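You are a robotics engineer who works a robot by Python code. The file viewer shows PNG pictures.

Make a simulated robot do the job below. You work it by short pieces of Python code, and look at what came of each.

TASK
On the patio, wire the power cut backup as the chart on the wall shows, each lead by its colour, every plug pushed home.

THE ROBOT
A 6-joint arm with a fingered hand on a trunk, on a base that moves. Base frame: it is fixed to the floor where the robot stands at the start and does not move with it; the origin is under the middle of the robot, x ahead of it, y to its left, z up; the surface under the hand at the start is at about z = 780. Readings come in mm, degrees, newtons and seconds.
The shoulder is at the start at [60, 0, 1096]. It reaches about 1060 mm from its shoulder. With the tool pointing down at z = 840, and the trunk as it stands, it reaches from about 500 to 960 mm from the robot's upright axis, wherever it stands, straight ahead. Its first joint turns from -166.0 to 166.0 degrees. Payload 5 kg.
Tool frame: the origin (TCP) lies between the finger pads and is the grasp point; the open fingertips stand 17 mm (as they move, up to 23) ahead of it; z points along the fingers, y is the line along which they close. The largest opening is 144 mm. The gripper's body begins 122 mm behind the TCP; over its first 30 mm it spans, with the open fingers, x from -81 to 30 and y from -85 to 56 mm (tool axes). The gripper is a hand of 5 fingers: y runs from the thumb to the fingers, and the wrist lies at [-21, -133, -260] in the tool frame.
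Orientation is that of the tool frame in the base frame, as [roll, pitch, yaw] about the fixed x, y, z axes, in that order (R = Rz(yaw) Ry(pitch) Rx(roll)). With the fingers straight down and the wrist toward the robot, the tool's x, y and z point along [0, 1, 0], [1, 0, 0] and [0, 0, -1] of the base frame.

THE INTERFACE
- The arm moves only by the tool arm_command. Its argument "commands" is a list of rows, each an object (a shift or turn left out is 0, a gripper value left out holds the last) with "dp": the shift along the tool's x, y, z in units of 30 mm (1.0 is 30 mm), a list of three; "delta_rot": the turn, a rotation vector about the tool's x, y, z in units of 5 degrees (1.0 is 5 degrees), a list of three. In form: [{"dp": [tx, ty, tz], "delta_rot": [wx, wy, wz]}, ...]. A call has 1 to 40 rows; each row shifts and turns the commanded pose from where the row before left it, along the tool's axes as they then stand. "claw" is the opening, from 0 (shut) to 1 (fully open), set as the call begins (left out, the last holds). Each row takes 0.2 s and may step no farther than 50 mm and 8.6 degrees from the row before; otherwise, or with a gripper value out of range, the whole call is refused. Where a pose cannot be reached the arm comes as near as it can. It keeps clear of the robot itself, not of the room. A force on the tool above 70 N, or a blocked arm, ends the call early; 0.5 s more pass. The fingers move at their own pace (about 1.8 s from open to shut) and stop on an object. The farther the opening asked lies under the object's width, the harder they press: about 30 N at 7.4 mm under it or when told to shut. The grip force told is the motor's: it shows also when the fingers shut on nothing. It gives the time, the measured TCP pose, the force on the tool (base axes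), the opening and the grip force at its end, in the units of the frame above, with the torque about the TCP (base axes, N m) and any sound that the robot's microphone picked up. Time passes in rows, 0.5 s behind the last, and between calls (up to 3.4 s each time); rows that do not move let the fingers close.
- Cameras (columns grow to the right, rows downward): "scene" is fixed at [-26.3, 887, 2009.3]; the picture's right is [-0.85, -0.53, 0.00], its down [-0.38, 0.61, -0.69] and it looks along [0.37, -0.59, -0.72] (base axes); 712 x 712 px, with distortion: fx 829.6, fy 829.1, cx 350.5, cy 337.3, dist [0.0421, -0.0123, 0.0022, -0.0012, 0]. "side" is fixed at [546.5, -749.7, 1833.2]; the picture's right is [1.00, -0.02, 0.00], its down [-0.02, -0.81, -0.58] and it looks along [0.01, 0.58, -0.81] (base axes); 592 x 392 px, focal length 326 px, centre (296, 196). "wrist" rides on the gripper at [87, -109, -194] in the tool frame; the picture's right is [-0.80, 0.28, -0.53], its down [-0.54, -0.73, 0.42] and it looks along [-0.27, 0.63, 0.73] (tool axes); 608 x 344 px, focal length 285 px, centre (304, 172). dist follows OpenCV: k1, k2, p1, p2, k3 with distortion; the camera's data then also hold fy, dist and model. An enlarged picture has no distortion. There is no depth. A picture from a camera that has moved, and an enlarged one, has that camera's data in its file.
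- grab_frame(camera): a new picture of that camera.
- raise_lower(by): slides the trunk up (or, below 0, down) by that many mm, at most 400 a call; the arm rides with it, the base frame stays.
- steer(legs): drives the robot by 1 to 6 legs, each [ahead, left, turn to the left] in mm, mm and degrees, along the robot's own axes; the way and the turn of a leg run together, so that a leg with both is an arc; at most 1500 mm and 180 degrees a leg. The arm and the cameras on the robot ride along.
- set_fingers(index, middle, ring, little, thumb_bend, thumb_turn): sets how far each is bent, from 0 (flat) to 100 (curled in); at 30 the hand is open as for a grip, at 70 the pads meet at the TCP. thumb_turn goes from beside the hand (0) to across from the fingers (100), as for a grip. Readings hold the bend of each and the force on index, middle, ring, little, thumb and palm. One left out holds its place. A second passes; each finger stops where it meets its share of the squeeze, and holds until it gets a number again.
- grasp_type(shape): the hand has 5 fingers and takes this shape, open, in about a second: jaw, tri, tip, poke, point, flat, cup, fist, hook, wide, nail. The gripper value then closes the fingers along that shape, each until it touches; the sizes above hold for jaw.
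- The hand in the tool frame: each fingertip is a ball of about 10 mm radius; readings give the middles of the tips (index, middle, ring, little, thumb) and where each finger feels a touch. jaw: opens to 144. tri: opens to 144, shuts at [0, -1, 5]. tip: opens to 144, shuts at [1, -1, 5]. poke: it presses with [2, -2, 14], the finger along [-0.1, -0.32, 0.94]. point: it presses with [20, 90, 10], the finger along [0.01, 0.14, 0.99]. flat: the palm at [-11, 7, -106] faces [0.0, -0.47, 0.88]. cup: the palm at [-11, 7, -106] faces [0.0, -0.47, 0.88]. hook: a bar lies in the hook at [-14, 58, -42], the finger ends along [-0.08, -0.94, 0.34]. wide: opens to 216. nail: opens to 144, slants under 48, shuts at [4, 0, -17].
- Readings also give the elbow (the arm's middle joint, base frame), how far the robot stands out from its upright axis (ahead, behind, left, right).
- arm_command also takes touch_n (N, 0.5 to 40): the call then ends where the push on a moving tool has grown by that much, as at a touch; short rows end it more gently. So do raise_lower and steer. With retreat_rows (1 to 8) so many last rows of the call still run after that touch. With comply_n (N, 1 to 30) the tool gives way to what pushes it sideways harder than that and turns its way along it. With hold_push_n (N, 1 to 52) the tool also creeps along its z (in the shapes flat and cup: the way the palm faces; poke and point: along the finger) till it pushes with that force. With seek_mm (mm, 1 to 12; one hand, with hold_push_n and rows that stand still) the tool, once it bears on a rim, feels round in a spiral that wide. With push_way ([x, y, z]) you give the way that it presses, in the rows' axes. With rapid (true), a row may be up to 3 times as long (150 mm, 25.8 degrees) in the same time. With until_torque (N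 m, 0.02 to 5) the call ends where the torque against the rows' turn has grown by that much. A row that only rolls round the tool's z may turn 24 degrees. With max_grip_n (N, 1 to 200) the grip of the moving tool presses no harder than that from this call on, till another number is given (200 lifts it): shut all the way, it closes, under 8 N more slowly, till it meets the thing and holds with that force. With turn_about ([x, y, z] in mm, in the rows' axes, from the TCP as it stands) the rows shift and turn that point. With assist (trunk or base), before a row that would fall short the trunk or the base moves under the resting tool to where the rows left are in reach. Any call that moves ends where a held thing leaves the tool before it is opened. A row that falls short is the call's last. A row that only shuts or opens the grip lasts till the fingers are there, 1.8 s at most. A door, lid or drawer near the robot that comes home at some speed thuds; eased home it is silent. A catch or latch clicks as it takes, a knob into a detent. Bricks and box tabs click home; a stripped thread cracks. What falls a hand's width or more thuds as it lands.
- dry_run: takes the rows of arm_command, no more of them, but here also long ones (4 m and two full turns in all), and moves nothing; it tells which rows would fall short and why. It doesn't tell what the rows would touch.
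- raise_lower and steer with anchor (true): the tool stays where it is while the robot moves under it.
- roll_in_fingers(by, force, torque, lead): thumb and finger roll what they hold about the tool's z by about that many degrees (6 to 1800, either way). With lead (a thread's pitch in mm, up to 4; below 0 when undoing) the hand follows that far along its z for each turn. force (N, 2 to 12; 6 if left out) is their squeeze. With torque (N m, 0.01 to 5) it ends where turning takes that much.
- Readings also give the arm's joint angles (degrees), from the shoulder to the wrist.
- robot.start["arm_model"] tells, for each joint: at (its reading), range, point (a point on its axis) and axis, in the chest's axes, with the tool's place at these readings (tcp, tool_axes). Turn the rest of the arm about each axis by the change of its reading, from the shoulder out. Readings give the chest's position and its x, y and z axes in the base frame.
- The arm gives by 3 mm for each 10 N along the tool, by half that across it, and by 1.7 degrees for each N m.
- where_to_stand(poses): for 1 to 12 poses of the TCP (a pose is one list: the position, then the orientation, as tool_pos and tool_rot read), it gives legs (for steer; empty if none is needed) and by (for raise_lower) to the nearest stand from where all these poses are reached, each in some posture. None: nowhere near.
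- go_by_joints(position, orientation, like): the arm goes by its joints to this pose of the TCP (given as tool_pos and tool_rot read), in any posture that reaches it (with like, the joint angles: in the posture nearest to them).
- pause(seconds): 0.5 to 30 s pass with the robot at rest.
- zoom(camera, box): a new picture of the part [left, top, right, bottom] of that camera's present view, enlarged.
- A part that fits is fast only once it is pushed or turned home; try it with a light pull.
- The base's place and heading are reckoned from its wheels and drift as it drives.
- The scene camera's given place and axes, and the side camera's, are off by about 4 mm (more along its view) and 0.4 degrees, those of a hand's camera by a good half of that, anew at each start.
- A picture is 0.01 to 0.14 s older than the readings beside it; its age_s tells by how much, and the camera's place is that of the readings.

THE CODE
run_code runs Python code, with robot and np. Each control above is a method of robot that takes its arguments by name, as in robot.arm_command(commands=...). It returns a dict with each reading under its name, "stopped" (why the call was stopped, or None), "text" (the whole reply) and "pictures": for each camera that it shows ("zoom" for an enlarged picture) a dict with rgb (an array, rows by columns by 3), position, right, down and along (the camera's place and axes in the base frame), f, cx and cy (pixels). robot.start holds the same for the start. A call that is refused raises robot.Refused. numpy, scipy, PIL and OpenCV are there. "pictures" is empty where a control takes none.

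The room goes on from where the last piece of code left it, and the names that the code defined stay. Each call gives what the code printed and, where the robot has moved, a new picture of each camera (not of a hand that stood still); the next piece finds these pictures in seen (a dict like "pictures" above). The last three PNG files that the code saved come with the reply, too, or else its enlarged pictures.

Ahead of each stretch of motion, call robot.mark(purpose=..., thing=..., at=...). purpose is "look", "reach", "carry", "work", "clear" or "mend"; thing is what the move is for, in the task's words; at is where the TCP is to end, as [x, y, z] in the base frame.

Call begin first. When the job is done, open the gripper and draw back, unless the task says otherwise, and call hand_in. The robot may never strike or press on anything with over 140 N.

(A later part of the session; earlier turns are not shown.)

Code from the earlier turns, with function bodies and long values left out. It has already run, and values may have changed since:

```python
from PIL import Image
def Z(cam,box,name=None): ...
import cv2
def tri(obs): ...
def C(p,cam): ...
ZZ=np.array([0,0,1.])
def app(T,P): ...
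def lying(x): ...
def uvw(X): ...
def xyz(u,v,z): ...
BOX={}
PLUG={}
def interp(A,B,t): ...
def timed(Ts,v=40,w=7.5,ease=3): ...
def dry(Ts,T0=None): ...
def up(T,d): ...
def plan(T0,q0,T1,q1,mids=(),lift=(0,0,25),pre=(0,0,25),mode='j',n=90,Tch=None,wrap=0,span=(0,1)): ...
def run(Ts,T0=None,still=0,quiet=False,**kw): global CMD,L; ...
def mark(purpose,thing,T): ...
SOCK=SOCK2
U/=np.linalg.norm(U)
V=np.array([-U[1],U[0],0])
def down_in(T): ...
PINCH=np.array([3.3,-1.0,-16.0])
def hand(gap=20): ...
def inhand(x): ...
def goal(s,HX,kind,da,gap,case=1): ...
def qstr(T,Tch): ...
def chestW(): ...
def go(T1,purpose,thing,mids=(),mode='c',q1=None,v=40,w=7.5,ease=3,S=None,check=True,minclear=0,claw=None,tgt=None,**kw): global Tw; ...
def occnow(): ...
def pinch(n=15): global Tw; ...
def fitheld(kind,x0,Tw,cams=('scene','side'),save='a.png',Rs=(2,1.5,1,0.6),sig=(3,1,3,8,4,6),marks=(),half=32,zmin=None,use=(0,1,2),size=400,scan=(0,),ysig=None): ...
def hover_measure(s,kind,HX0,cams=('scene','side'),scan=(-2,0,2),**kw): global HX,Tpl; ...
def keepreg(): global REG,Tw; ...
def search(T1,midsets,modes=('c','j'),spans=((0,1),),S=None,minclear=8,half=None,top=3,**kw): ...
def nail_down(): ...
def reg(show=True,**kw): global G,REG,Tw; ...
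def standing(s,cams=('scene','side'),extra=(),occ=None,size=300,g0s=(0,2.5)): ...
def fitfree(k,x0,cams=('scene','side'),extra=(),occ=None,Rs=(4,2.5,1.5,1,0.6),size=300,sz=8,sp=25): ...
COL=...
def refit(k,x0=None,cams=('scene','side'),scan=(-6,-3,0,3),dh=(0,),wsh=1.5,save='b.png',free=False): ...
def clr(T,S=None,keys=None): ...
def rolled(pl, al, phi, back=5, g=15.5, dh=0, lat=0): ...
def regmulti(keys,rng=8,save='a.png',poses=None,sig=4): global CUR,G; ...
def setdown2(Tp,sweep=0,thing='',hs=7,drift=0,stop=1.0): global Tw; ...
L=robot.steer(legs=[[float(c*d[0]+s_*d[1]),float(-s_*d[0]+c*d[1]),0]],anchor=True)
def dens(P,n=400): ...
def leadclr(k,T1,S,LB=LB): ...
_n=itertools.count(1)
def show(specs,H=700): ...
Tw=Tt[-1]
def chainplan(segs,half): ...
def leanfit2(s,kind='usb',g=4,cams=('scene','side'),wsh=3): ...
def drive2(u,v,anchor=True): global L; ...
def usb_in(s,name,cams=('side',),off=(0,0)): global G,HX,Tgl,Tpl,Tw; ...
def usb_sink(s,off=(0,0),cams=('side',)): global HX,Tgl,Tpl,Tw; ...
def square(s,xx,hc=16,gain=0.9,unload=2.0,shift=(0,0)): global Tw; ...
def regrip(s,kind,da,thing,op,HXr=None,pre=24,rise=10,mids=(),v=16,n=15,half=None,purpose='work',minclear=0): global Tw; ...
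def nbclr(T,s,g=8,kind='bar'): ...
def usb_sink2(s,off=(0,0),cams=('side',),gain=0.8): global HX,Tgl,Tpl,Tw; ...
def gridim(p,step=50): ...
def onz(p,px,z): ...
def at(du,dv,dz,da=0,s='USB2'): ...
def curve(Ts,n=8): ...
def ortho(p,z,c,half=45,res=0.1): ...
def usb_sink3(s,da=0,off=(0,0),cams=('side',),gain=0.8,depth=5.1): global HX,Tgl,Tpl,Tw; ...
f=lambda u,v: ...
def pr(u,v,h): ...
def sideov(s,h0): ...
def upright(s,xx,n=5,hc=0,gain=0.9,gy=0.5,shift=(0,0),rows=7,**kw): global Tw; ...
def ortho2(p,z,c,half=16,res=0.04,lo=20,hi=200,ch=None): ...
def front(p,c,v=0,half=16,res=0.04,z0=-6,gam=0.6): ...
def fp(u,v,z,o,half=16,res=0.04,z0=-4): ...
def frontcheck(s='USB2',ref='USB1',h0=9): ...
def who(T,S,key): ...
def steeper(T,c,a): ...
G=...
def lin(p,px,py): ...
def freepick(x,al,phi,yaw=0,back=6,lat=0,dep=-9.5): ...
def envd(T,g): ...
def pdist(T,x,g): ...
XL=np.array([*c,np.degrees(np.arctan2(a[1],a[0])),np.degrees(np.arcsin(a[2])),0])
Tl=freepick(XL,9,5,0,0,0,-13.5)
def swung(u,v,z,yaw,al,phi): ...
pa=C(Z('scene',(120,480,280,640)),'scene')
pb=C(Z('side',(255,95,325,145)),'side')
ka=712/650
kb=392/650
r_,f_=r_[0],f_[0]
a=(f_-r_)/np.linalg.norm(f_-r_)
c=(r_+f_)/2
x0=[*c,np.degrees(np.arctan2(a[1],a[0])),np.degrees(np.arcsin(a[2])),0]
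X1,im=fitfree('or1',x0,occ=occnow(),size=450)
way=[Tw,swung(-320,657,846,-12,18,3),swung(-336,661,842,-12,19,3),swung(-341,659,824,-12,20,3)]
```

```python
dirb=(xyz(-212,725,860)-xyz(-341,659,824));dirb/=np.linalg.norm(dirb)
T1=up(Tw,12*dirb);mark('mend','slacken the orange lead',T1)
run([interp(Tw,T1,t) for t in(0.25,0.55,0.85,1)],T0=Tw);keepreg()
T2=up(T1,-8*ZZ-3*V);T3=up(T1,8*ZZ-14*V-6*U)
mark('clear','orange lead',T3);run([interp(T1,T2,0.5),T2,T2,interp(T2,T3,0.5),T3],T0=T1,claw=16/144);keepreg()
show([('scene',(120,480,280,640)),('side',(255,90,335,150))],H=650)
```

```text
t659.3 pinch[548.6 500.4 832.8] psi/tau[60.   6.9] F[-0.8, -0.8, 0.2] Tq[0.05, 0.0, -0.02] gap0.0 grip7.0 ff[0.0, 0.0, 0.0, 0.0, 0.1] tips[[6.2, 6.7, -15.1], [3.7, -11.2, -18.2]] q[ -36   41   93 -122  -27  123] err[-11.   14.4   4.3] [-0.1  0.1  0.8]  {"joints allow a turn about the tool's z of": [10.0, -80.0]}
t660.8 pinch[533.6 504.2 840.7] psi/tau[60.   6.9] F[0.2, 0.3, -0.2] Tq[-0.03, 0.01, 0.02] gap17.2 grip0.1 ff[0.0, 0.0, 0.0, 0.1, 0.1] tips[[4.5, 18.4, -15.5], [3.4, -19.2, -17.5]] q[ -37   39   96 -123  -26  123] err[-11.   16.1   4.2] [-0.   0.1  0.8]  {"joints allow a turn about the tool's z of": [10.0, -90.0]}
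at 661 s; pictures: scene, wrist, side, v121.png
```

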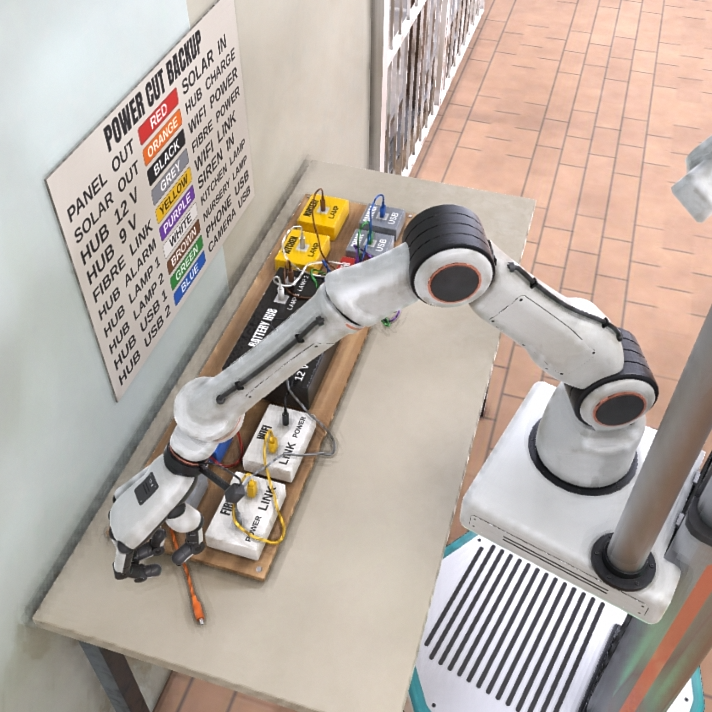

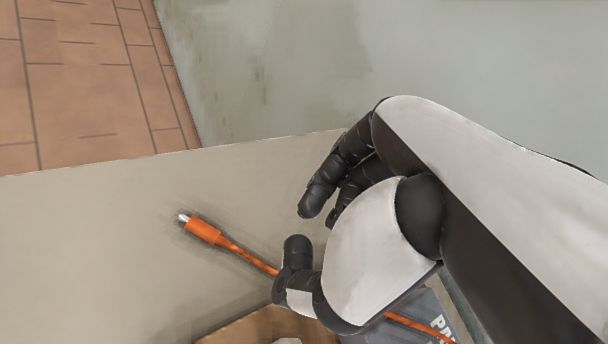

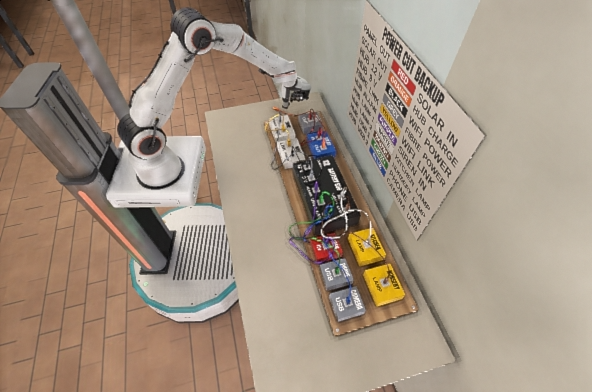

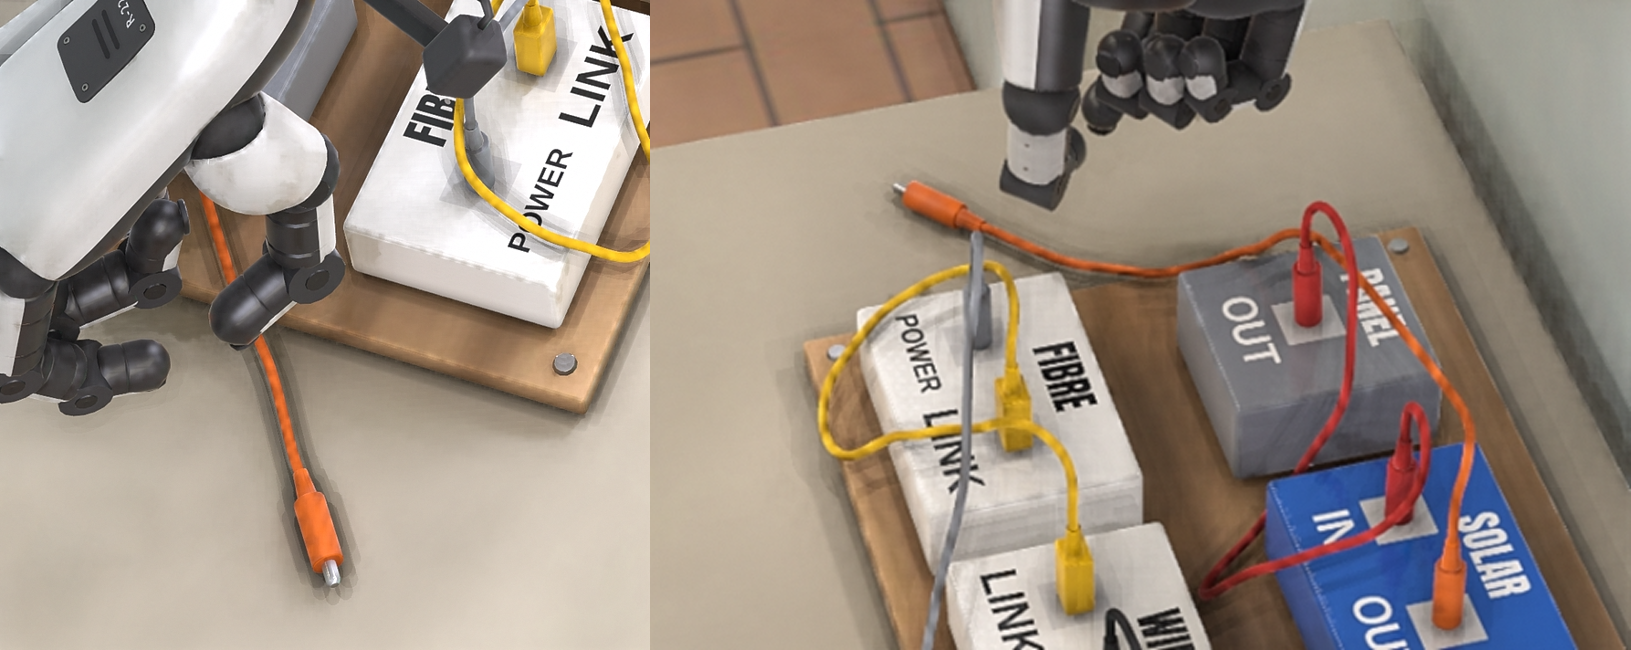

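```python
pa=C(Z('scene',(120,480,280,640)),'scene');a=onz(pa,np.array((309,495.))*ka,785);b=onz(pa,np.array((328,557.))*ka,785);c=(a+b)/2;hd=np.degrees(np.arctan2(*(b-a)[[1,0]]))
X1,im=fitfree('or1',[*c,hd,0,0],occ=occnow(),size=350,sz=3,sp=8);Image.fromarray(im).save('v%d.png'%next(_n))
PLUG['or1']=X1[:4].copy();p1=PLUG['or1']
regmulti(['or1'],rng=8,save=None,sig=3)
for al in(26,23,20):
  for phi in(0,4):
    T=rolled(p1,al,phi,back=6.5);print(al,phi,envd(T,15),qstr(T,chestW()).split(' / ')[-1])
CUR='or';_=standing('SOL_OUT',cams=('side',),occ=occnow());CUR='re' if 're' in COL else None;print(list(COL));_=standing('PANEL',cams=('side',),occ=occnow());_=standing('SOL_IN',cams=('side',),occ=occnow());CUR='or'
```

```text
or1 [480.71 508.62 783.84 144.81  -0.57  -0.  ] uv [-371.38  593.17  783.84] ang -140 [(138, 0.97), (131, 0.92)]
or1 [-0.1 -0.2] [(158, 0.97)]; 
regmulti [-0.05  0.22  0.06  0.    0.   -0.  ] res [-0. -0.] offset [ 10.75 -13.14  -3.21]
26 0 {'FIBRE': 27.9, 'BOARD': 2.8, 'TABLE': -0.5, 'PANEL': 47.0, 'FPOW': 55.9, 'PPLUG': 107.8} [-35, 45, 101, -84, -38, 102] self83 arm122
26 4 {'FIBRE': 31.1, 'BOARD': 2.8, 'TABLE': -0.5, 'PANEL': 47.2, 'FPOW': 58.1, 'PPLUG': 107.8} [-36, 45, 98, -94, -37, 114] self84 arm131
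23 0 {'FIBRE': 30.3, 'BOARD': 4.3, 'TABLE': -0.5, 'PANEL': 47.8, 'FPOW': 57.8, 'PPLUG': 107.6} [-36, 44, 102, -85, -34, 100] self88 arm128
23 4 {'FIBRE': 31.5, 'BOARD': 5.3, 'TABLE': -0.5, 'PANEL': 48.1, 'FPOW': 60.1, 'PPLUG': 107.6} [-37, 44, 99, -96, -34, 113] self88 arm137
20 0 {'FIBRE': 31.0, 'BOARD': 8.0, 'TABLE': -0.5, 'PANEL': 48.8, 'FPOW': 59.8, 'PPLUG': 107.9} [-37, 42, 103, -85, -31, 98] self92 arm134
20 4 {'FIBRE': 31.9, 'BOARD': 8.8, 'TABLE': -0.5, 'PANEL': 49.3, 'FPOW': 62.2, 'PPLUG': 108.0} [-38, 43, 100, -98, -30, 112] self92 arm143
SOL_OUT gap 2.0 lean [-0.9 -1.1] [(92, 1.0)]
['ye', 'gr', 'bl', 're', 'or', 'pu', 'br', 'gy', 'wh']
PANEL gap 0.3 lean [-0.1 -3.9] [(77, 1.0)]
SOL_IN gap 0.1 lean [-0.1 -0.4] [(73, 0.85)]
at 661 s; pictures: v122.png
```

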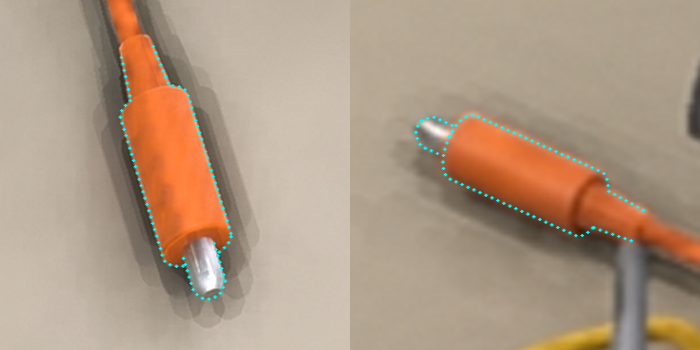

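```python
Tp=rolled(p1,23.5,2,back=6.5);Th=up(Tp,20)
k=search(Th,[[]],modes=('j','c'),S=hand(15),minclear=5,lift=(0,0,0),pre=(0,0,10),half=-1)
ok=go(Th,'reach','orange lead, free plug',S=hand(15),minclear=5,v=18,w=5,ease=3,tgt=Tp,claw=15,**k)
keepreg();regmulti(['or1'],rng=8,save='v%d.png'%next(_n),sig=3)
xx=refit('or1',cams=('scene','side'),scan=(-2,0,2),save='v%d.png'%next(_n))
```

```text
109 mids 0 j  {'ok': True, 'q': [-36, 41, 101, -93, -35, 111], 'marg': 41, 'jump': 1, 'clear': (25.2, 'BOARD', (-55, -3, -57)), 'arm': 154, 'selfc': 87, 'rot': 18, 'jt': 65, 'mid': (38.9, 'FIBRE')}
110 mids 0 c (0, 1) {'ok': True, 'q': [-36, 41, 101, -93, -35, 111], 'marg': 41, 'jump': 1, 'clear': (25.2, 'BOARD', (-55, -3, -57)), 'arm': 154, 'selfc': 87, 'rot': 18, 'jt': 66, 'mid': (39.3, 'FIBRE')}
-338,651,837 ψ59 τ6 e-2 | -346,635,836 ψ59 τ8 e-3 | -353,622,834 ψ59 τ12 e-2 | -359,610,831 ψ57 τ16 e-2 | -363,602,827 ψ56 τ19 e-2 | -366,597,822 ψ55 τ22 e-2 | -366,597,818 ψ54 τ23 e-2 | -366,597,810 ψ54 τ23 e-2
7 {'ok': True, 'q': [-36, 41, 101, -93, -35, 111], 'marg': 41, 'jump': 1, 'clear': (25.2, 'BOARD', (-55, -3, -57)), 'arm': 152, 'selfc': 87, 'rot': 18, 'jt': 65, 'mid': (38.6, 'FIBRE')}
t662.6 pinch[473.6 517.1 812. ] psi/tau[55.2 23.6] F[0.5, -0.1, 1.1] Tq[0.02, 0.0, 0.02] gap14.9 grip0.1 ff[0.1, 0.0, 0.0, 0.0, 0.1] tips[[4.7, 17.9, -16.1], [2.5, -19.5, -17.4]] q[-36  42 101 -93 -34 110] err[-12.5  12.1   1.4] [-0.2  0.3  0.4]  {"joints allow a turn about the tool's z of": [20.0, -110.0]}
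or1 [ 0.4 -0.7] [(90, 0.9)]; 
regmulti [ 0.53  0.52  0.31  0.   -0.   -0.  ] res [ 0. -0.] offset [ 11.51 -11.87  -3.03]
or1 [480.43 508.82 784.52 144.87   0.34   0.  ] uv [-371.64  592.95  784.52] ang -140 [(137, 0.92), (58, 1.0), (92, 0.86)] [[-0.0, 0.0], [-0.0, 0.0], [0.3, 0.4]]
at 663 s; pictures: scene, wrist, side, v123.png, v124.png
```

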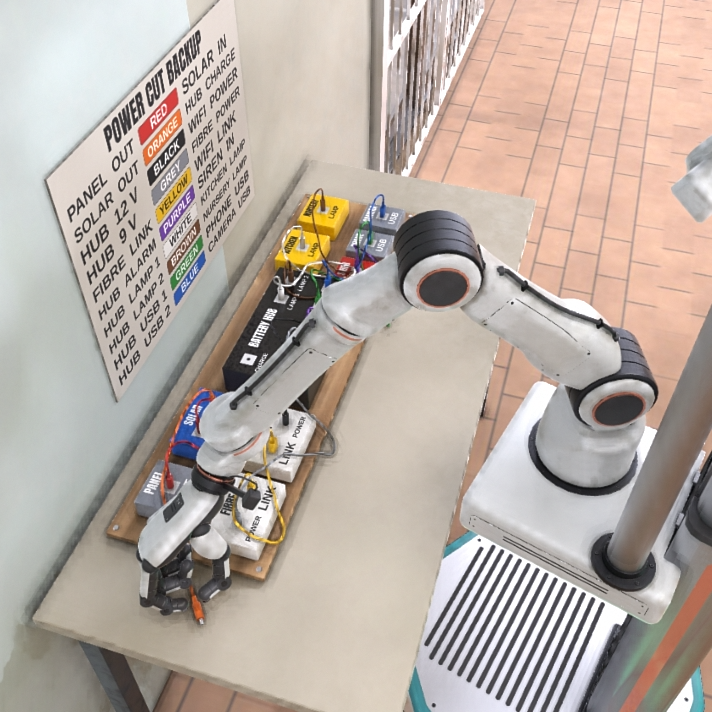

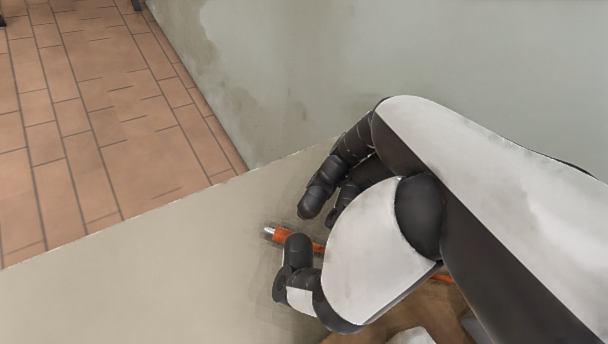

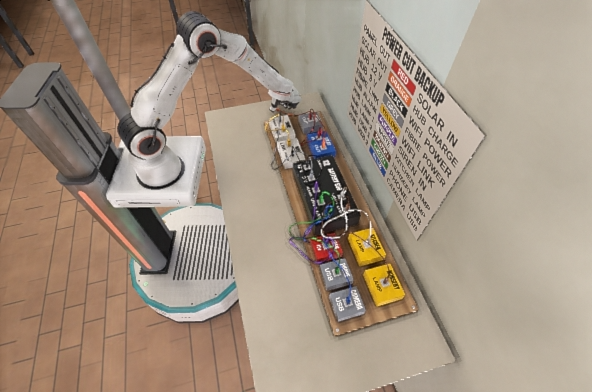

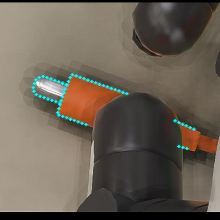

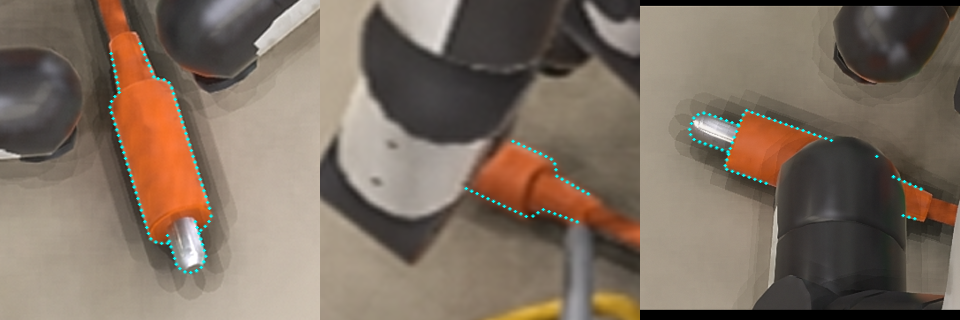

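```python
PLUG['or1']=xx[:4].copy();p1=PLUG['or1'];Tp=rolled(p1,23.5,2,back=6.5)
dz=setdown2(Tp,0,'orange lead, free plug',hs=6,stop=0.0)
if not L.get('touch') and L['force'][2]<1.5:
    z0=Tw[2,3];run([Tw]*3,T0=Tw,hold_push_n=3,push_way=down_in(Tw),quiet=True);keepreg();print(z0-Tw[2,3],L['force'],L.get('touch'),nail_down())
HX0=np.linalg.inv(Tw)@lying(np.r_[p1,0,0]);print(HX0[:3,3])
HX,Tpl=fitheld('bar',np.r_[HX0[:3,3],23.5,0,0],Tw,half=34,size=420,cams=('scene',),save='v%d.png'%next(_n))
if any(nail_down()) and HX[2]<-7:
    pinch(15)
    HX,Tpl=fitheld('bar',np.array([6,-0.5,-7,23,-1,0]),Tw,half=30,size=420,cams=('scene',),scan=(-2,0,2),save='v%d.png'%next(_n))
```

```text
set: F [-0.6, 1.0, -0.3] None 
down: dz -2.1 [0.6, -1.1, 3.0] [[-3.7, 20.6, -7.8], None, None, None, None] (True, False)
[ 7.53 -0.7  -9.78]
held [ 7.09 -0.75 -9.33 23.66 -0.02 -0.  ] back 6.1 [(126, 0.91), (137, 0.87)] [[-0.0, 0.0], [-0.1, -0.0]]
t667.5 pinch[474.1 516.7 791. ] psi/tau[55.7 23.5] F[-0.6, -0.1, 3.5] Tq[0.0, 0.0, 0.02] gap5.7 grip14.8 ff[12.0, 0.1, 0.0, 0.1, 11.6] tips[[3.8, 11.7, -16.7], [3.7, -13.0, -18.3]] q[-36  44 101 -90 -34 106] err[-11.5  11.6   2.5] [-0.   0.   0.7]  {'mean force': [-0.46, 0.06, 3.1], 'touch': [[3.2, 5.0, -13.9], None, None, None, [2.9, -5.3, -12.9]], "joints allow a turn about the tool's z of": [20.0, -100.0]}
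held [ 7.39 -0.01 -9.45 23.17 -3.39 -0.  ] back 6.3 [(96, 0.85), (92, 0.92)] [[-0.0, 0.0], [-0.5, -0.2]]
at 668 s; pictures: scene, wrist, side, v125.png, v126.png
```

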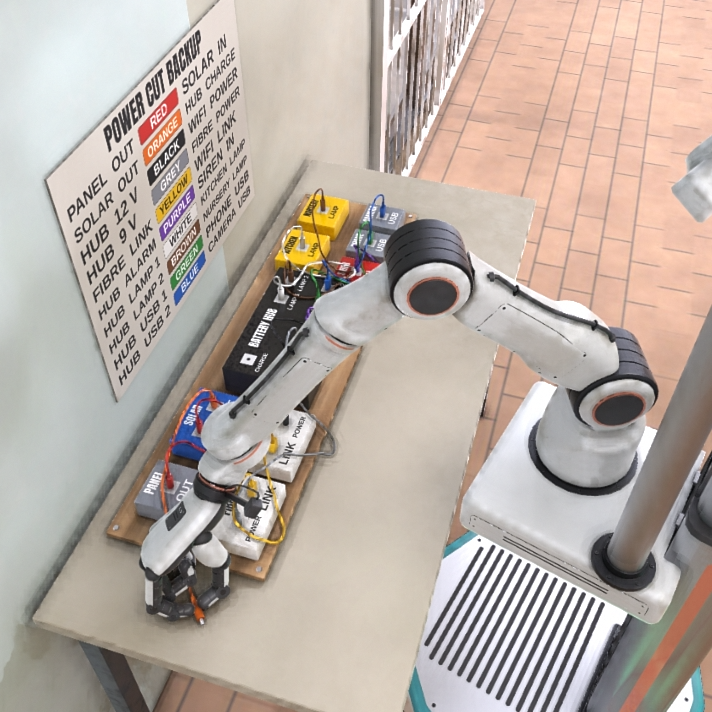

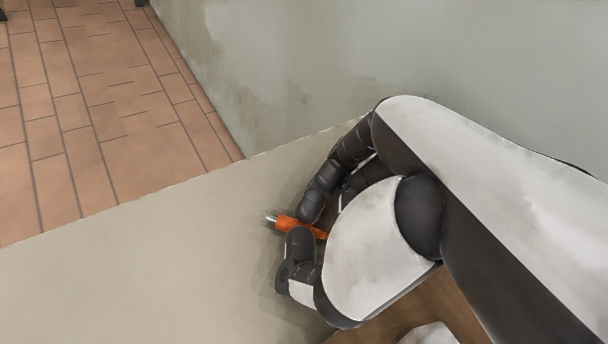

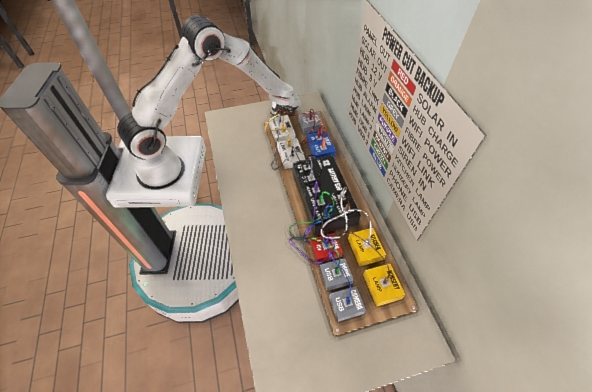

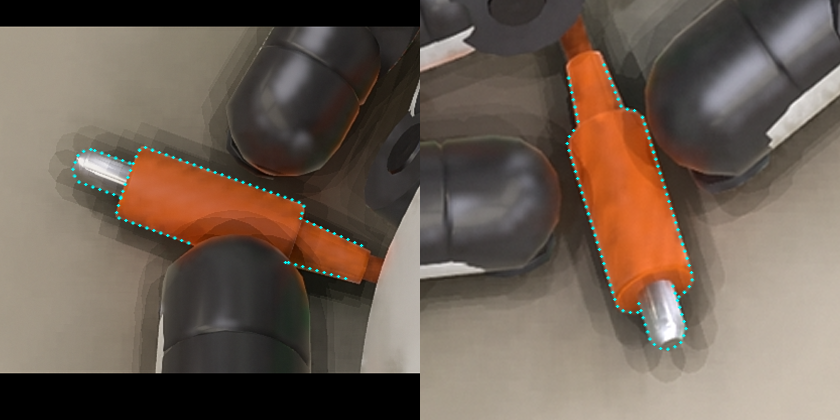

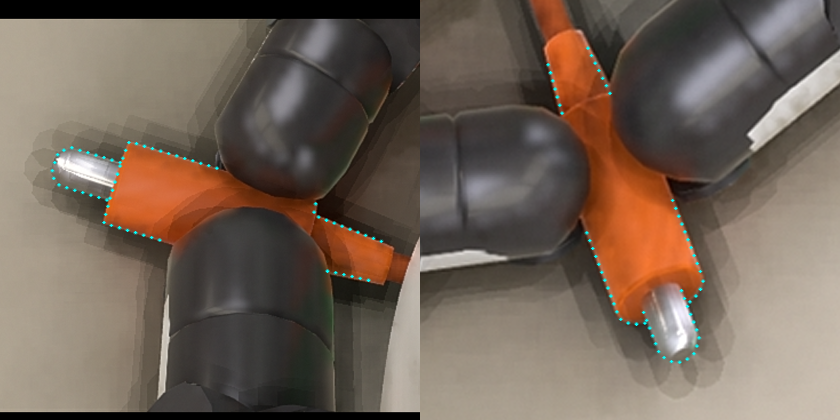

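```python
HXp=np.array([7.2,0,-7.0,20,-2.5,0])
for tl in(17,20):
  hx=HXp.copy();hx[3]=tl
  for da in(-85,-80,-75,-70,-20,-17,-14):
    T=goal('CHARGE',hx,'bar',da,-9);print(tl,da,clr(T,hand(6))[:3],'cam',uvw(app(T,[87,-109,-194])).round(0),qstr(T,chestW()).split(' / ')[-1])
pa=C(Z('scene',(140,330,330,520)),'scene');pb=C(Z('side',(280,100,360,190)),'side')
Image.fromarray(gridim(pa)).save('v%d.png'%next(_n));Image.fromarray(cv2.resize(gridim(pb),None,fx=2,fy=2,interpolation=cv2.INTER_CUBIC)).save('v%d.png'%next(_n))
```

```text
17 -85 [(-6.9, 'WIFI'), (-1.5, 'FIBRE'), (7.6, 'HUB')] cam [-112.  565.  843.] [-32, 44, 111, 94, -81, -78] self126 arm87
17 -80 [(-7.3, 'WIFI'), (7.1, 'FIBRE'), (7.6, 'HUB')] cam [-100.  548.  843.] [-31, 42, 116, 87, -79, -76] self127 arm89
17 -75 [(-4.8, 'WIFI'), (7.6, 'HUB'), (7.8, 'plug 12V')] cam [-87. 533. 843.] [-30, 41, 119, 79, -78, -73] self128 arm93
17 -70 [(4.1, 'plug 12V'), (5.2, 'WIFI'), (7.5, 'relief 12V')] cam [-73. 519. 843.] [-28, 39, 123, 71, -77, -70] self128 arm98
17 -20 [(-0.8, 'relief 12V'), (4.0, 'plug 12V'), (6.6, 'plug 9V')] cam [113. 463. 843.] [5, 36, 131, -18, -80, -46] self124 arm123
17 -17 [(2.3, 'relief 12V'), (3.7, 'relief 9V'), (4.2, 'plug 9V')] cam [125. 465. 843.] [7, 37, 130, -23, -81, -44] self123 arm120
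17 -14 [(0.7, 'relief 9V'), (1.5, 'plug 9V'), (5.8, 'relief 12V')] cam [136. 468. 843.] [9, 37, 128, -28, -81, -43] self123 arm118
20 -85 [(4.1, 'WIFI'), (8.3, 'HUB'), (8.7, 'FIBRE')] cam [-112.  564.  854.] [-32, 42, 112, 93, -77, -79] self130 arm99
20 -80 [(3.8, 'WIFI'), (8.3, 'HUB'), (10.9, 'plug 12V')] cam [-101.  548.  854.] [-31, 40, 116, 85, -75, -76] self131 arm101
20 -75 [(5.5, 'WIFI'), (7.6, 'plug 12V'), (8.3, 'HUB')] cam [-88. 533. 854.] [-29, 39, 120, 77, -74, -73] self132 arm104
20 -70 [(4.0, 'plug 12V'), (7.2, 'relief 12V'), (8.3, 'HUB')] cam [-73. 519. 854.] [-27, 37, 123, 69, -73, -70] self133 arm109
20 -20 [(0.2, 'relief 12V'), (6.8, 'relief 9V'), (7.3, 'plug 12V')] cam [113. 462. 854.] [5, 34, 131, -21, -76, -44] self128 arm127
20 -17 [(3.3, 'relief 12V'), (3.5, 'relief 9V'), (5.7, 'plug 9V')] cam [125. 464. 854.] [7, 35, 129, -26, -76, -42] self128 arm124
20 -14 [(0.4, 'relief 9V'), (3.6, 'plug 9V'), (6.9, 'relief 12V')] cam [136. 467. 854.] [8, 35, 128, -31, -77, -40] self127 arm122
at 668 s; pictures: v127.png, v128.png
```

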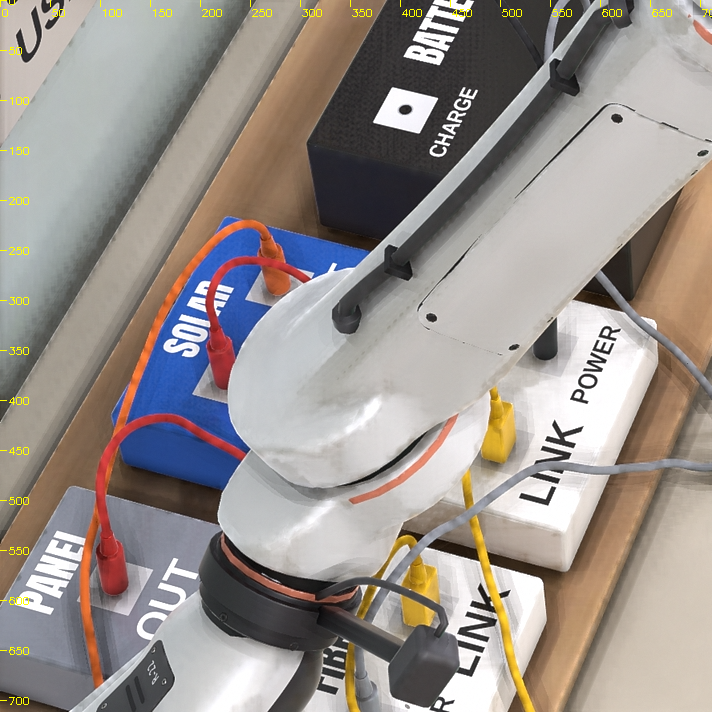

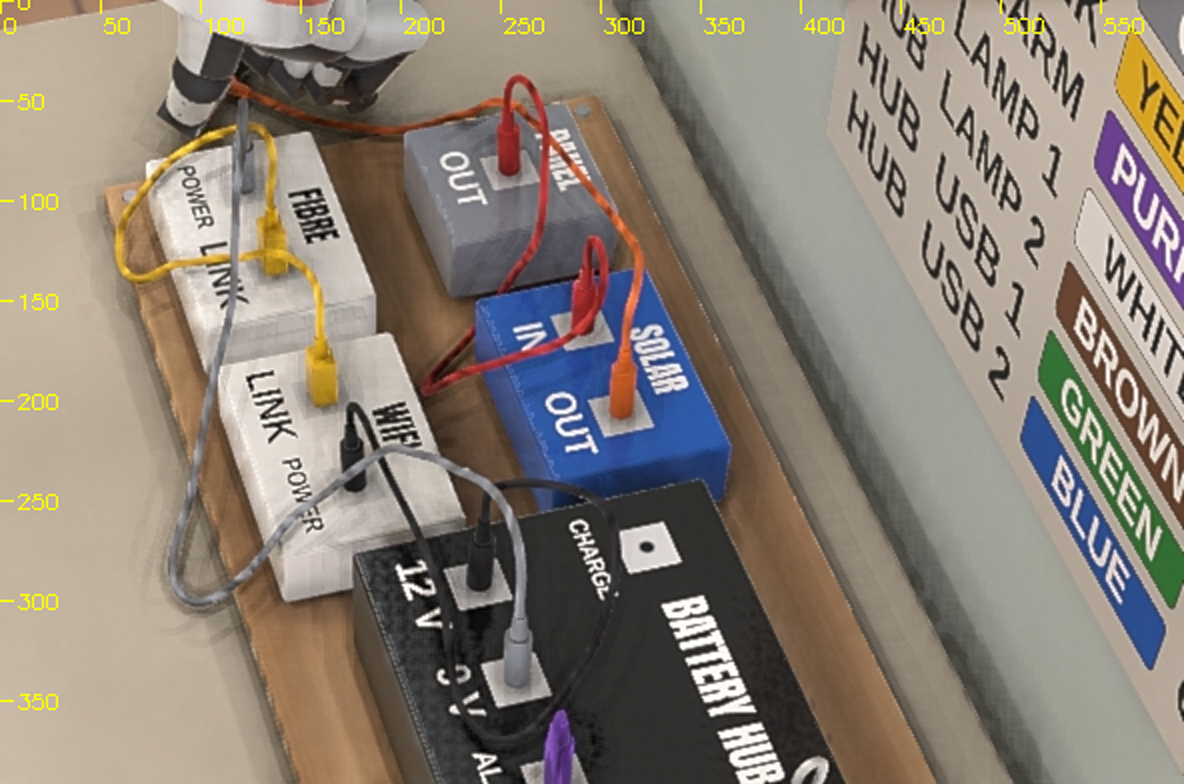

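```python
Tg=steeper(goal('CHARGE',HXp,'bar',-17,24),SOCK['CHARGE']+24*ZZ,2)
ms=[[xyz(-345,640,880),xyz(-295,725,965),xyz(-170,750,1010),xyz(-10,740,1015)],[xyz(-345,640,885),xyz(-290,715,975),xyz(-170,745,1015),xyz(-10,740,1015)]]
k=search(Tg,ms,modes=('j','c'),spans=((0.05,0.6),(0.05,0.8),(0,1)),S=hand(7),minclear=-4,lift=(0,0,22),pre=(0,0,45),half=-1,top=8)
leadclr(k,Tg,hand(7),{'left':np.array([[-262,505,780],[0,605,910]]),'red':np.array([[-215,690,780],[-10,745,920]]),'hub':np.array([[20,560,780],[200,680,946]]),'wall':BOX['WALL']})
```

```text
5621 mids 1 j  {'ok': True, 'q': [7, 28, 130, -32, -70, -38], 'marg': 16, 'jump': 4, 'clear': (-6.1, 'TABLE', (3, 12, -15)), 'arm': 127, 'selfc': 84, 'rot': 112, 'jt': 364, 'mid': (42.0, 'FIBRE')}
5626 mids 0 j  {'ok': True, 'q': [7, 28, 130, -32, -70, -38], 'marg': 16, 'jump': 4, 'clear': (-6.1, 'TABLE', (3, 12, -15)), 'arm': 127, 'selfc': 84, 'rot': 112, 'jt': 369, 'mid': (39.7, 'WALL')}
5932 mids 1 c (0, 1) {'ok': True, 'q': [7, 28, 130, -32, -70, -38], 'marg': 13, 'jump': 15, 'clear': (-6.1, 'TABLE', (3, 12, -15)), 'arm': 127, 'selfc': 88, 'rot': 97, 'jt': 617, 'mid': (34.0, 'WALL')}
5936 mids 0 c (0, 1) {'ok': True, 'q': [7, 28, 130, -32, -70, -38], 'marg': 14, 'jump': 15, 'clear': (-6.1, 'TABLE', (3, 12, -15)), 'arm': 127, 'selfc': 88, 'rot': 97, 'jt': 621, 'mid': (26.3, 'WALL')}
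6135 mids 1 c (0.05, 0.8) {'ok': True, 'q': [7, 28, 130, -32, -70, -38], 'marg': 5, 'jump': 35, 'clear': (-6.1, 'TABLE', (3, 12, -15)), 'arm': 127, 'selfc': 87, 'rot': 97, 'jt': 660, 'mid': (39.8, 'FIBRE')}
6138 mids 0 c (0.05, 0.8) {'ok': True, 'q': [7, 28, 130, -32, -70, -38], 'marg': 6, 'jump': 35, 'clear': (-6.1, 'TABLE', (3, 12, -15)), 'arm': 127, 'selfc': 87, 'rot': 97, 'jt': 663, 'mid': (34.8, 'WALL')}
11190 mids 1 c (0.05, 0.6) {'ok': True, 'q': [7, 28, 130, -392, -70, 322], 'marg': -233, 'jump': 67, 'clear': (-6.1, 'TABLE', (3, 12, -15)), 'arm': 127, 'selfc': 87, 'rot': 97, 'jt': 779, 'mid': (40.0, 'FIBRE')}
11232 mids 0 c (0.05, 0.6) {'ok': True, 'q': [7, 28, 130, -392, -70, 322], 'marg': -233, 'jump': 72, 'clear': (-6.1, 'TABLE', (3, 12, -15)), 'arm': 127, 'selfc': 87, 'rot': 97, 'jt': 781, 'mid': (39.8, 'FIBRE')}
-365,596,786 ψ54 τ23 e-2 | -355,618,854 ψ58 τ19 e4 | -323,676,931 ψ68 τ6 e17 | -258,730,993 ψ83 τ-19 e25 | -157,745,1015 ψ92 τ-42 e23 | -34,744,1015 ψ94 τ-59 e14 | 58,701,986 ψ89 τ-67 e5 | 79,683,909 ψ87 τ-68 e2
Traceback (most recent call last):
  File "code373", line 4, in <module>
    leadclr(k,Tg,hand(7),{'left':np.array([[-262,505,780],[0,605,910]]),'red':np.array([[-215,690,780],[-10,745,920]]),'hub':np.array([[20,560,780],[200,680,946]]),'wall':BOX['WALL']})
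    ~~~~~~~^^^^^^^^^^^^^^^^^^^^^^^^^^^^^^^^^^^^^^^^^^^^^^^^^^^^^^^^^^^^^^^^^^^^^^^^^^^^^^^^^^^^^^^^^^^^^^^^^^^^^^^^^^^^^^^^^^^^^^^^^^^^^^^^^^^^^^^^^^^^^^^^^^^^^^^^^^^^^^^^^^^^^^^^^^^^^
  File "code235", line 3, in leadclr
    kk={a:b for a,b in k.items() if a!='q1'};Ts,ok=plan(Tw,L['joint angles'],T1,k['q1'],Tch=chestW(),n=40,**kk)
                       ^^^^^^^
AttributeError: 'NoneType' object has no attribute 'items'
at 668 s; pictures: none, as the robot has not moved
```

```python
G=up(G,3.5);keepreg()
k=search(Tg,ms[1:],modes=('j',),S=hand(7),minclear=-4,lift=(0,0,22),pre=(0,0,45),half=-1,top=8)
leadclr(k,Tg,hand(7),{'left':np.array([[-262,505,780],[0,605,910]]),'red':np.array([[-215,690,780],[-10,745,920]]),'hub':np.array([[20,560,780],[200,680,946]]),'wall':BOX['WALL']})
kk={a:b for a,b in k.items() if a!='q1'};Ts,ok=plan(Tw,L['joint angles'],Tg,k['q1'],Tch=chestW(),**kk);Tt=timed(Ts,v=28,w=6,ease=4)
print(len(Tt));print([uvw(app(T,PINCH)).round(0).tolist() for T in Tt]);print(dry(Tt[:40],Tw)[:100])
top=SOCK['SOL_OUT']+45*ZZ;print([int(np.linalg.norm(app(T@inhand(HX),[0,0,-26])-top)) for T in Tt])
```

```text
621 mids 0 j  {'ok': True, 'q': [7, 29, 130, -31, -70, -38], 'marg': 16, 'jump': 4, 'clear': (-2.6, 'TABLE', (3, 12, -15)), 'arm': 131, 'selfc': 84, 'rot': 112, 'jt': 365, 'mid': (43.4, 'FIBRE')}
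-365,596,789 ψ54 τ23 e-2 | -355,619,857 ψ58 τ19 e4 | -322,677,932 ψ68 τ6 e17 | -257,730,994 ψ83 τ-19 e25 | -156,745,1015 ψ92 τ-42 e23 | -33,744,1015 ψ94 τ-59 e14 | 58,700,986 ψ89 τ-67 e5 | 79,683,909 ψ87 τ-68 e2
left [-16, 0, 17, 15, 18, 34, 60, 89, 111, 128, 131, 115, 99, 85, 82, 87, 97, 82, 56, 31]
red [45, 45, 42, 45, 59, 61, 50, 43, 46, 59, 68, 71, 72, 74, 78, 84, 70, 55, 38, 22]
hub [173, 180, 181, 180, 181, 182, 183, 181, 176, 168, 139, 107, 76, 55, 47, 45, 39, 16, -6, -31]
wall [128, 128, 122, 108, 95, 83, 70, 56, 49, 48, 51, 57, 63, 72, 80, 90, 110, 130, 137, 137]
30
[[-366.0, 597.0, 796.0], [-366.0, 597.0, 810.0], [-364.0, 601.0, 829.0], [-358.0, 615.0, 851.0], [-350.0, 630.0, 871.0], [-342.0, 645.0, 892.0], [-334.0, 660.0, 911.0], [-324.0, 675.0, 930.0], [-313.0, 690.0, 948.0], [-301.0, 705.0, 965.0], [-287.0, 717.0, 977.0], [-268.0, 727.0, 989.0], [-245.0, 734.0, 999.0], [-220.0, 739.0, 1007.0], [-195.0, 743.0, 1013.0], [-168.0, 745.0, 1015.0], [-142.0, 747.0, 1015.0], [-115.0, 748.0, 1015.0], [-89.0, 748.0, 1015.0], [-63.0, 747.0, 1015.0], [-36.0, 745.0, 1015.0], [-10.0, 740.0, 1015.0], [14.0, 730.0, 1011.0], [35.0, 717.0, 1002.0], [55.0, 704.0, 990.0], [71.0, 691.0, 973.0], [80.0, 684.0, 950.0], [80.0, 684.0, 930.0], [80.0, 684.0, 916.0], [80.0, 684.0, 909.0]]
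every row is in reach
[354, 351, 344, 332, 321, 311, 302, 295, 289, 283, 276, 266, 253, 239, 225, 210, 195, 183, 173, 166, 162, 162, 161, 158, 155, 153, 142, 130, 123, 120]
at 668 s; pictures: scene, wrist, side
```

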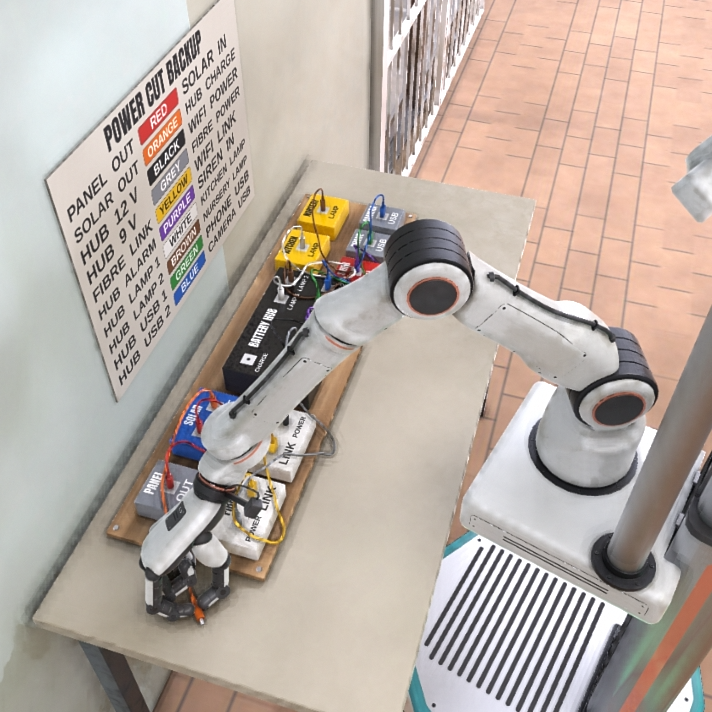

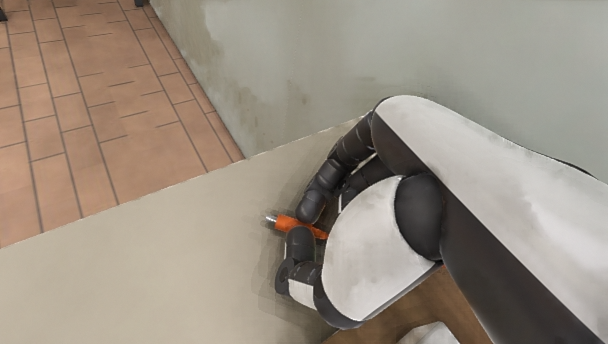

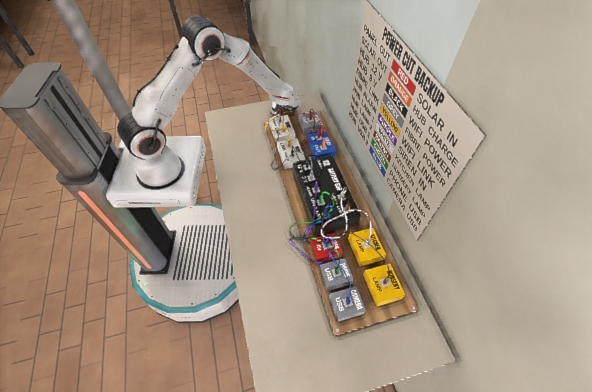

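```python
us=np.array([uvw(app(T,PINCH))[0] for T in Ts]);i=int(np.argmin(np.abs(us+135)));TsA,TsB=Ts[:i+1],Ts[i:]
mark('carry','orange plug to HUB CHARGE',goal('CHARGE',HXp,'bar',-17,-9));run(timed(TsA,v=28,w=6,ease=4),T0=Tw);Tw=TsA[-1].copy()
show([('scene',(90,320,290,540)),('side',(275,80,375,180))],H=800)
```

```text
t671.7 pinch[ 679.6  335.  1013.6] psi/tau[ 94.9 -45.4] F[-0.3, 0.4, -1.2] Tq[0.0, 0.0, 0.03] gap3.3 grip6.7 ff[5.7, 0.1, 0.1, 0.1, 5.7] tips[[5.3, 12.2, -16.3], [4.4, -13.3, -18.0]] q[-12  23 112 -56 -55  17] err[-9.2 15.2 -1.4] [0.1 0.1 1.3]  {'touch': [[1.7, 6.4, -9.5], None, None, None, [0.6, -5.5, -10.1]], "joints allow a turn about the tool's z of": [190.0, -120.0]}
at 672 s; pictures: scene, wrist, side, v129.png
```

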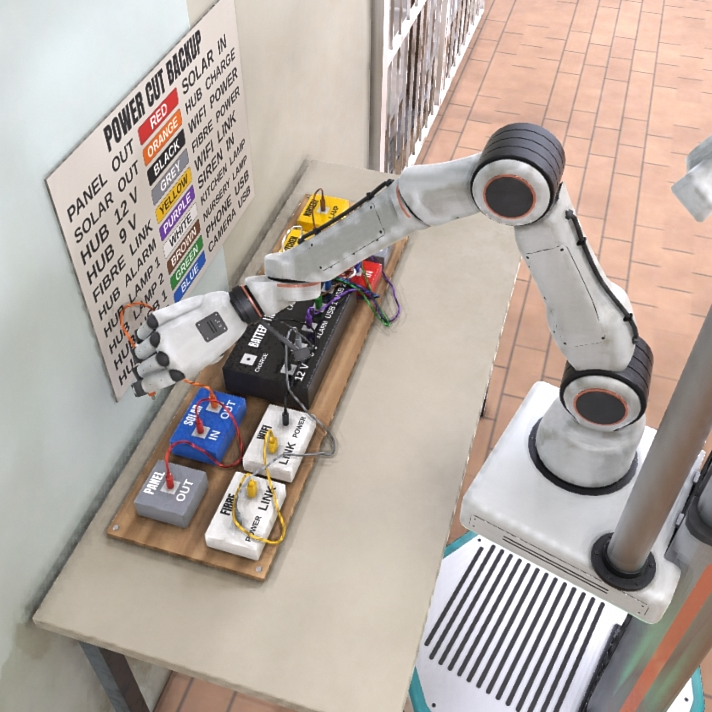

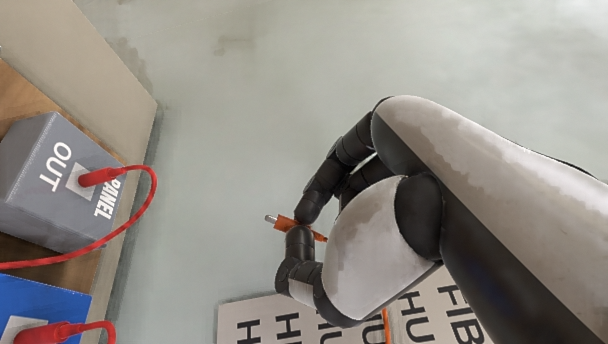

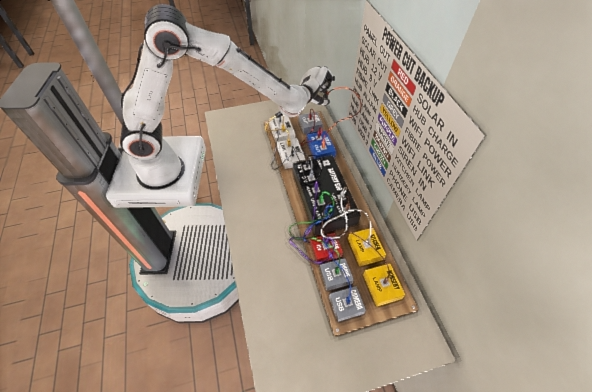

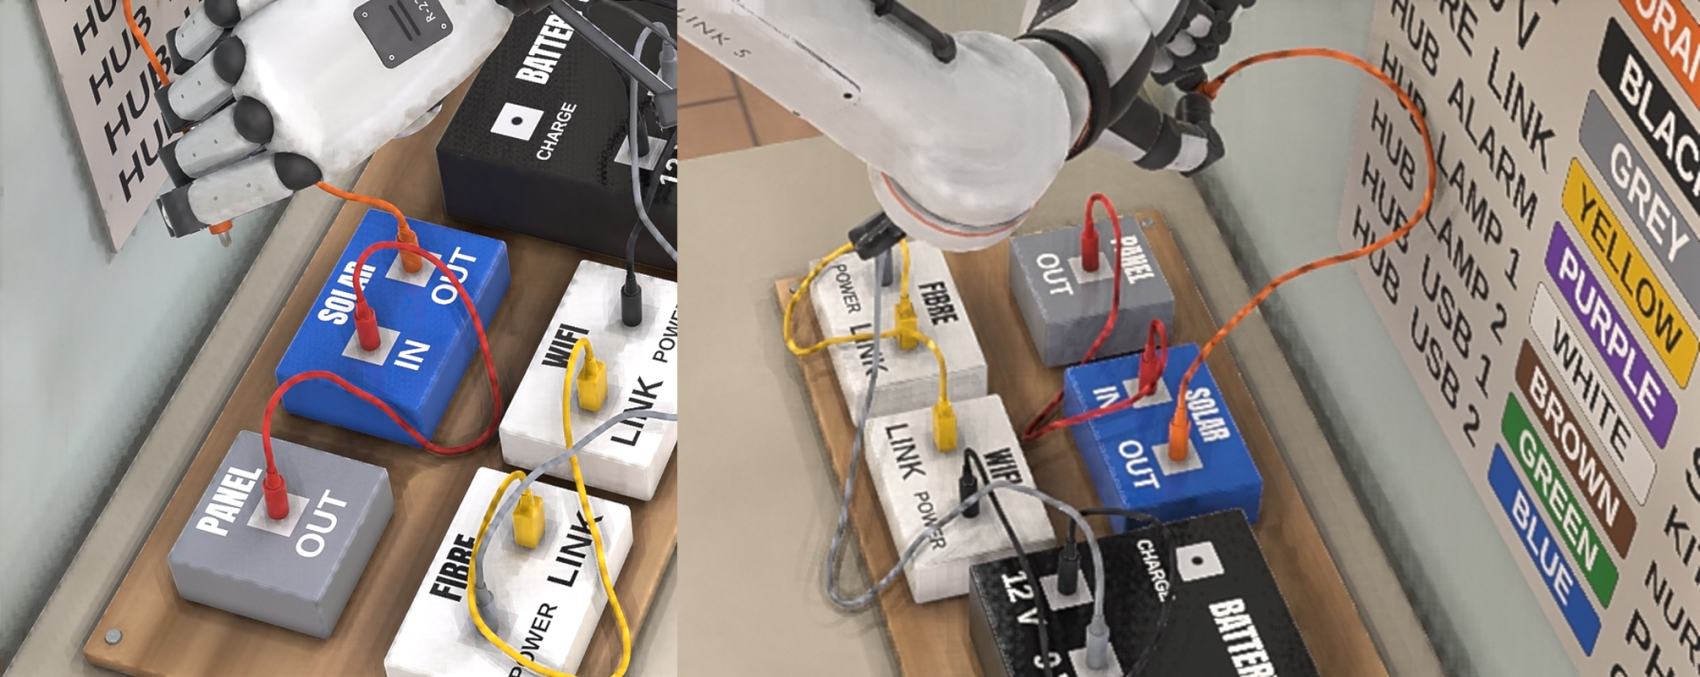

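```python
occ=occnow();ims=[]
for s_,c_ in(('SOL_OUT','or'),('SOL_IN','re'),('PANEL','re')):
    CUR=c_;ims.append(standing(s_,occ=occ,size=280))
CUR='or';Image.fromarray(np.hstack(ims)).save('v%d.png'%next(_n))
HX,Tpl=fitheld('bar',HXp,Tw,half=30,size=380,cams=(),scan=(-2,0,2),save=None)
HXp=HX.copy();HXp[3]=min(HX[3],21)
Tg=steeper(goal('CHARGE',HXp,'bar',-17,24),SOCK['CHARGE']+24*ZZ,2)
k=search(Tg,[[xyz(-5,738,1012)]],modes=('j',),S=hand(7),minclear=0,lift=(0,0,0),pre=(0,0,45),half=-1)
ok=go(Tg,'carry','orange plug to HUB CHARGE',S=hand(7),minclear=0,v=26,w=6,ease=4,tgt=goal('CHARGE',HXp,'bar',-17,-9),**k)
G=up(G,-1);keepreg();reg(rng=10)
e=hover_measure('CHARGE','bar',HXp,save='v%d.png'%next(_n))
show([('scene',(180,290,340,450)),('side',(280,110,380,210))],H=750)
```

```text
SOL_OUT gap 0.5 lean [-3.5 -0.4] [(62, 0.84), (74, 1.0)]
SOL_IN gap -0.1 lean [-0.8  0.1] [(62, 1.0), (73, 0.82)]
PANEL gap 0.7 lean [ 1.4 -3.8] [(61, 1.0), (76, 1.0)]
held [ 8.85  0.72 -8.34 19.31 -1.24  0.  ] back 7.7 [(98, 0.91)] [[0.0, -0.0]]
229 mids 0 j  {'ok': True, 'q': [6, 29, 130, -31, -70, -40], 'marg': 16, 'jump': 1, 'clear': (22.3, 'relief 9V', (-1, -53, -65)), 'arm': 163, 'selfc': 124, 'rot': 36, 'jt': 149, 'mid': (53.3, 'relief 9V')}
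-136,747,1015 ψ93 τ-45 e22 | -89,749,1014 ψ92 τ-49 e20 | -47,746,1013 ψ92 τ-54 e17 | -3,737,1011 ψ92 τ-61 e12 | 36,718,1000 ψ90 τ-65 e7 | 73,691,972 ψ87 τ-68 e3 | 80,685,946 ψ87 τ-68 e1 | 80,685,910 ψ87 τ-68 e1
15 {'ok': True, 'q': [6, 29, 130, -31, -70, -40], 'marg': 16, 'jump': 1, 'clear': (22.3, 'relief 9V', (-1, -53, -65)), 'arm': 155, 'selfc': 124, 'rot': 36, 'jt': 149, 'mid': (56.3, 'relief 9V')}
t675.7 pinch[679.3 109.5 907.1] psi/tau[ 88.4 -68.2] F[0.8, -0.1, -0.7] Tq[-0.01, 0.02, 0.0] gap3.2 grip6.7 ff[6.0, 0.0, 0.0, 0.0, 5.5] tips[[5.3, 12.2, -16.3], [2.7, -12.7, -17.8]] q[  6  29 130 -31 -70 -40] err[-4.3 15.7 -3.4] [0.2 0.5 0.9]  {'touch': [[1.0, 5.5, -9.0], None, None, None, [1.5, -6.1, -8.5]], "joints allow a turn about the tool's z of": [270.0, -60.0]}
pnp [ 1.06 -0.27 -3.7  -0.15  0.1  -0.11] sd [0.09 0.05 0.03] SOL_IN:0.8 SOL_OUT:0.8 CHARGE:1.0 12V:0.5 9V:0.8 
pnp [-0.02 -0.03  0.   -0.   -0.01 -0.01] sd [0.09 0.05 0.03] SOL_IN:0.8 SOL_OUT:0.8 CHARGE:1.0 12V:0.5 9V:0.8 
held [ 6.3   0.68 -4.83 20.37 -2.06 -0.  ] back 6.6 [(101, 0.97), (63, 0.87)] [[0.0, -0.0], [-0.0, 0.0], [0.0, 0.0]]
tip-socket (u,v,z) [ 1.07  5.84 19.9 ] lean(u,v) deg [ 0.3 -1.5] yaw -16.9
at 676 s; pictures: scene, wrist, side, v130.png, v131.png, v132.png
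```

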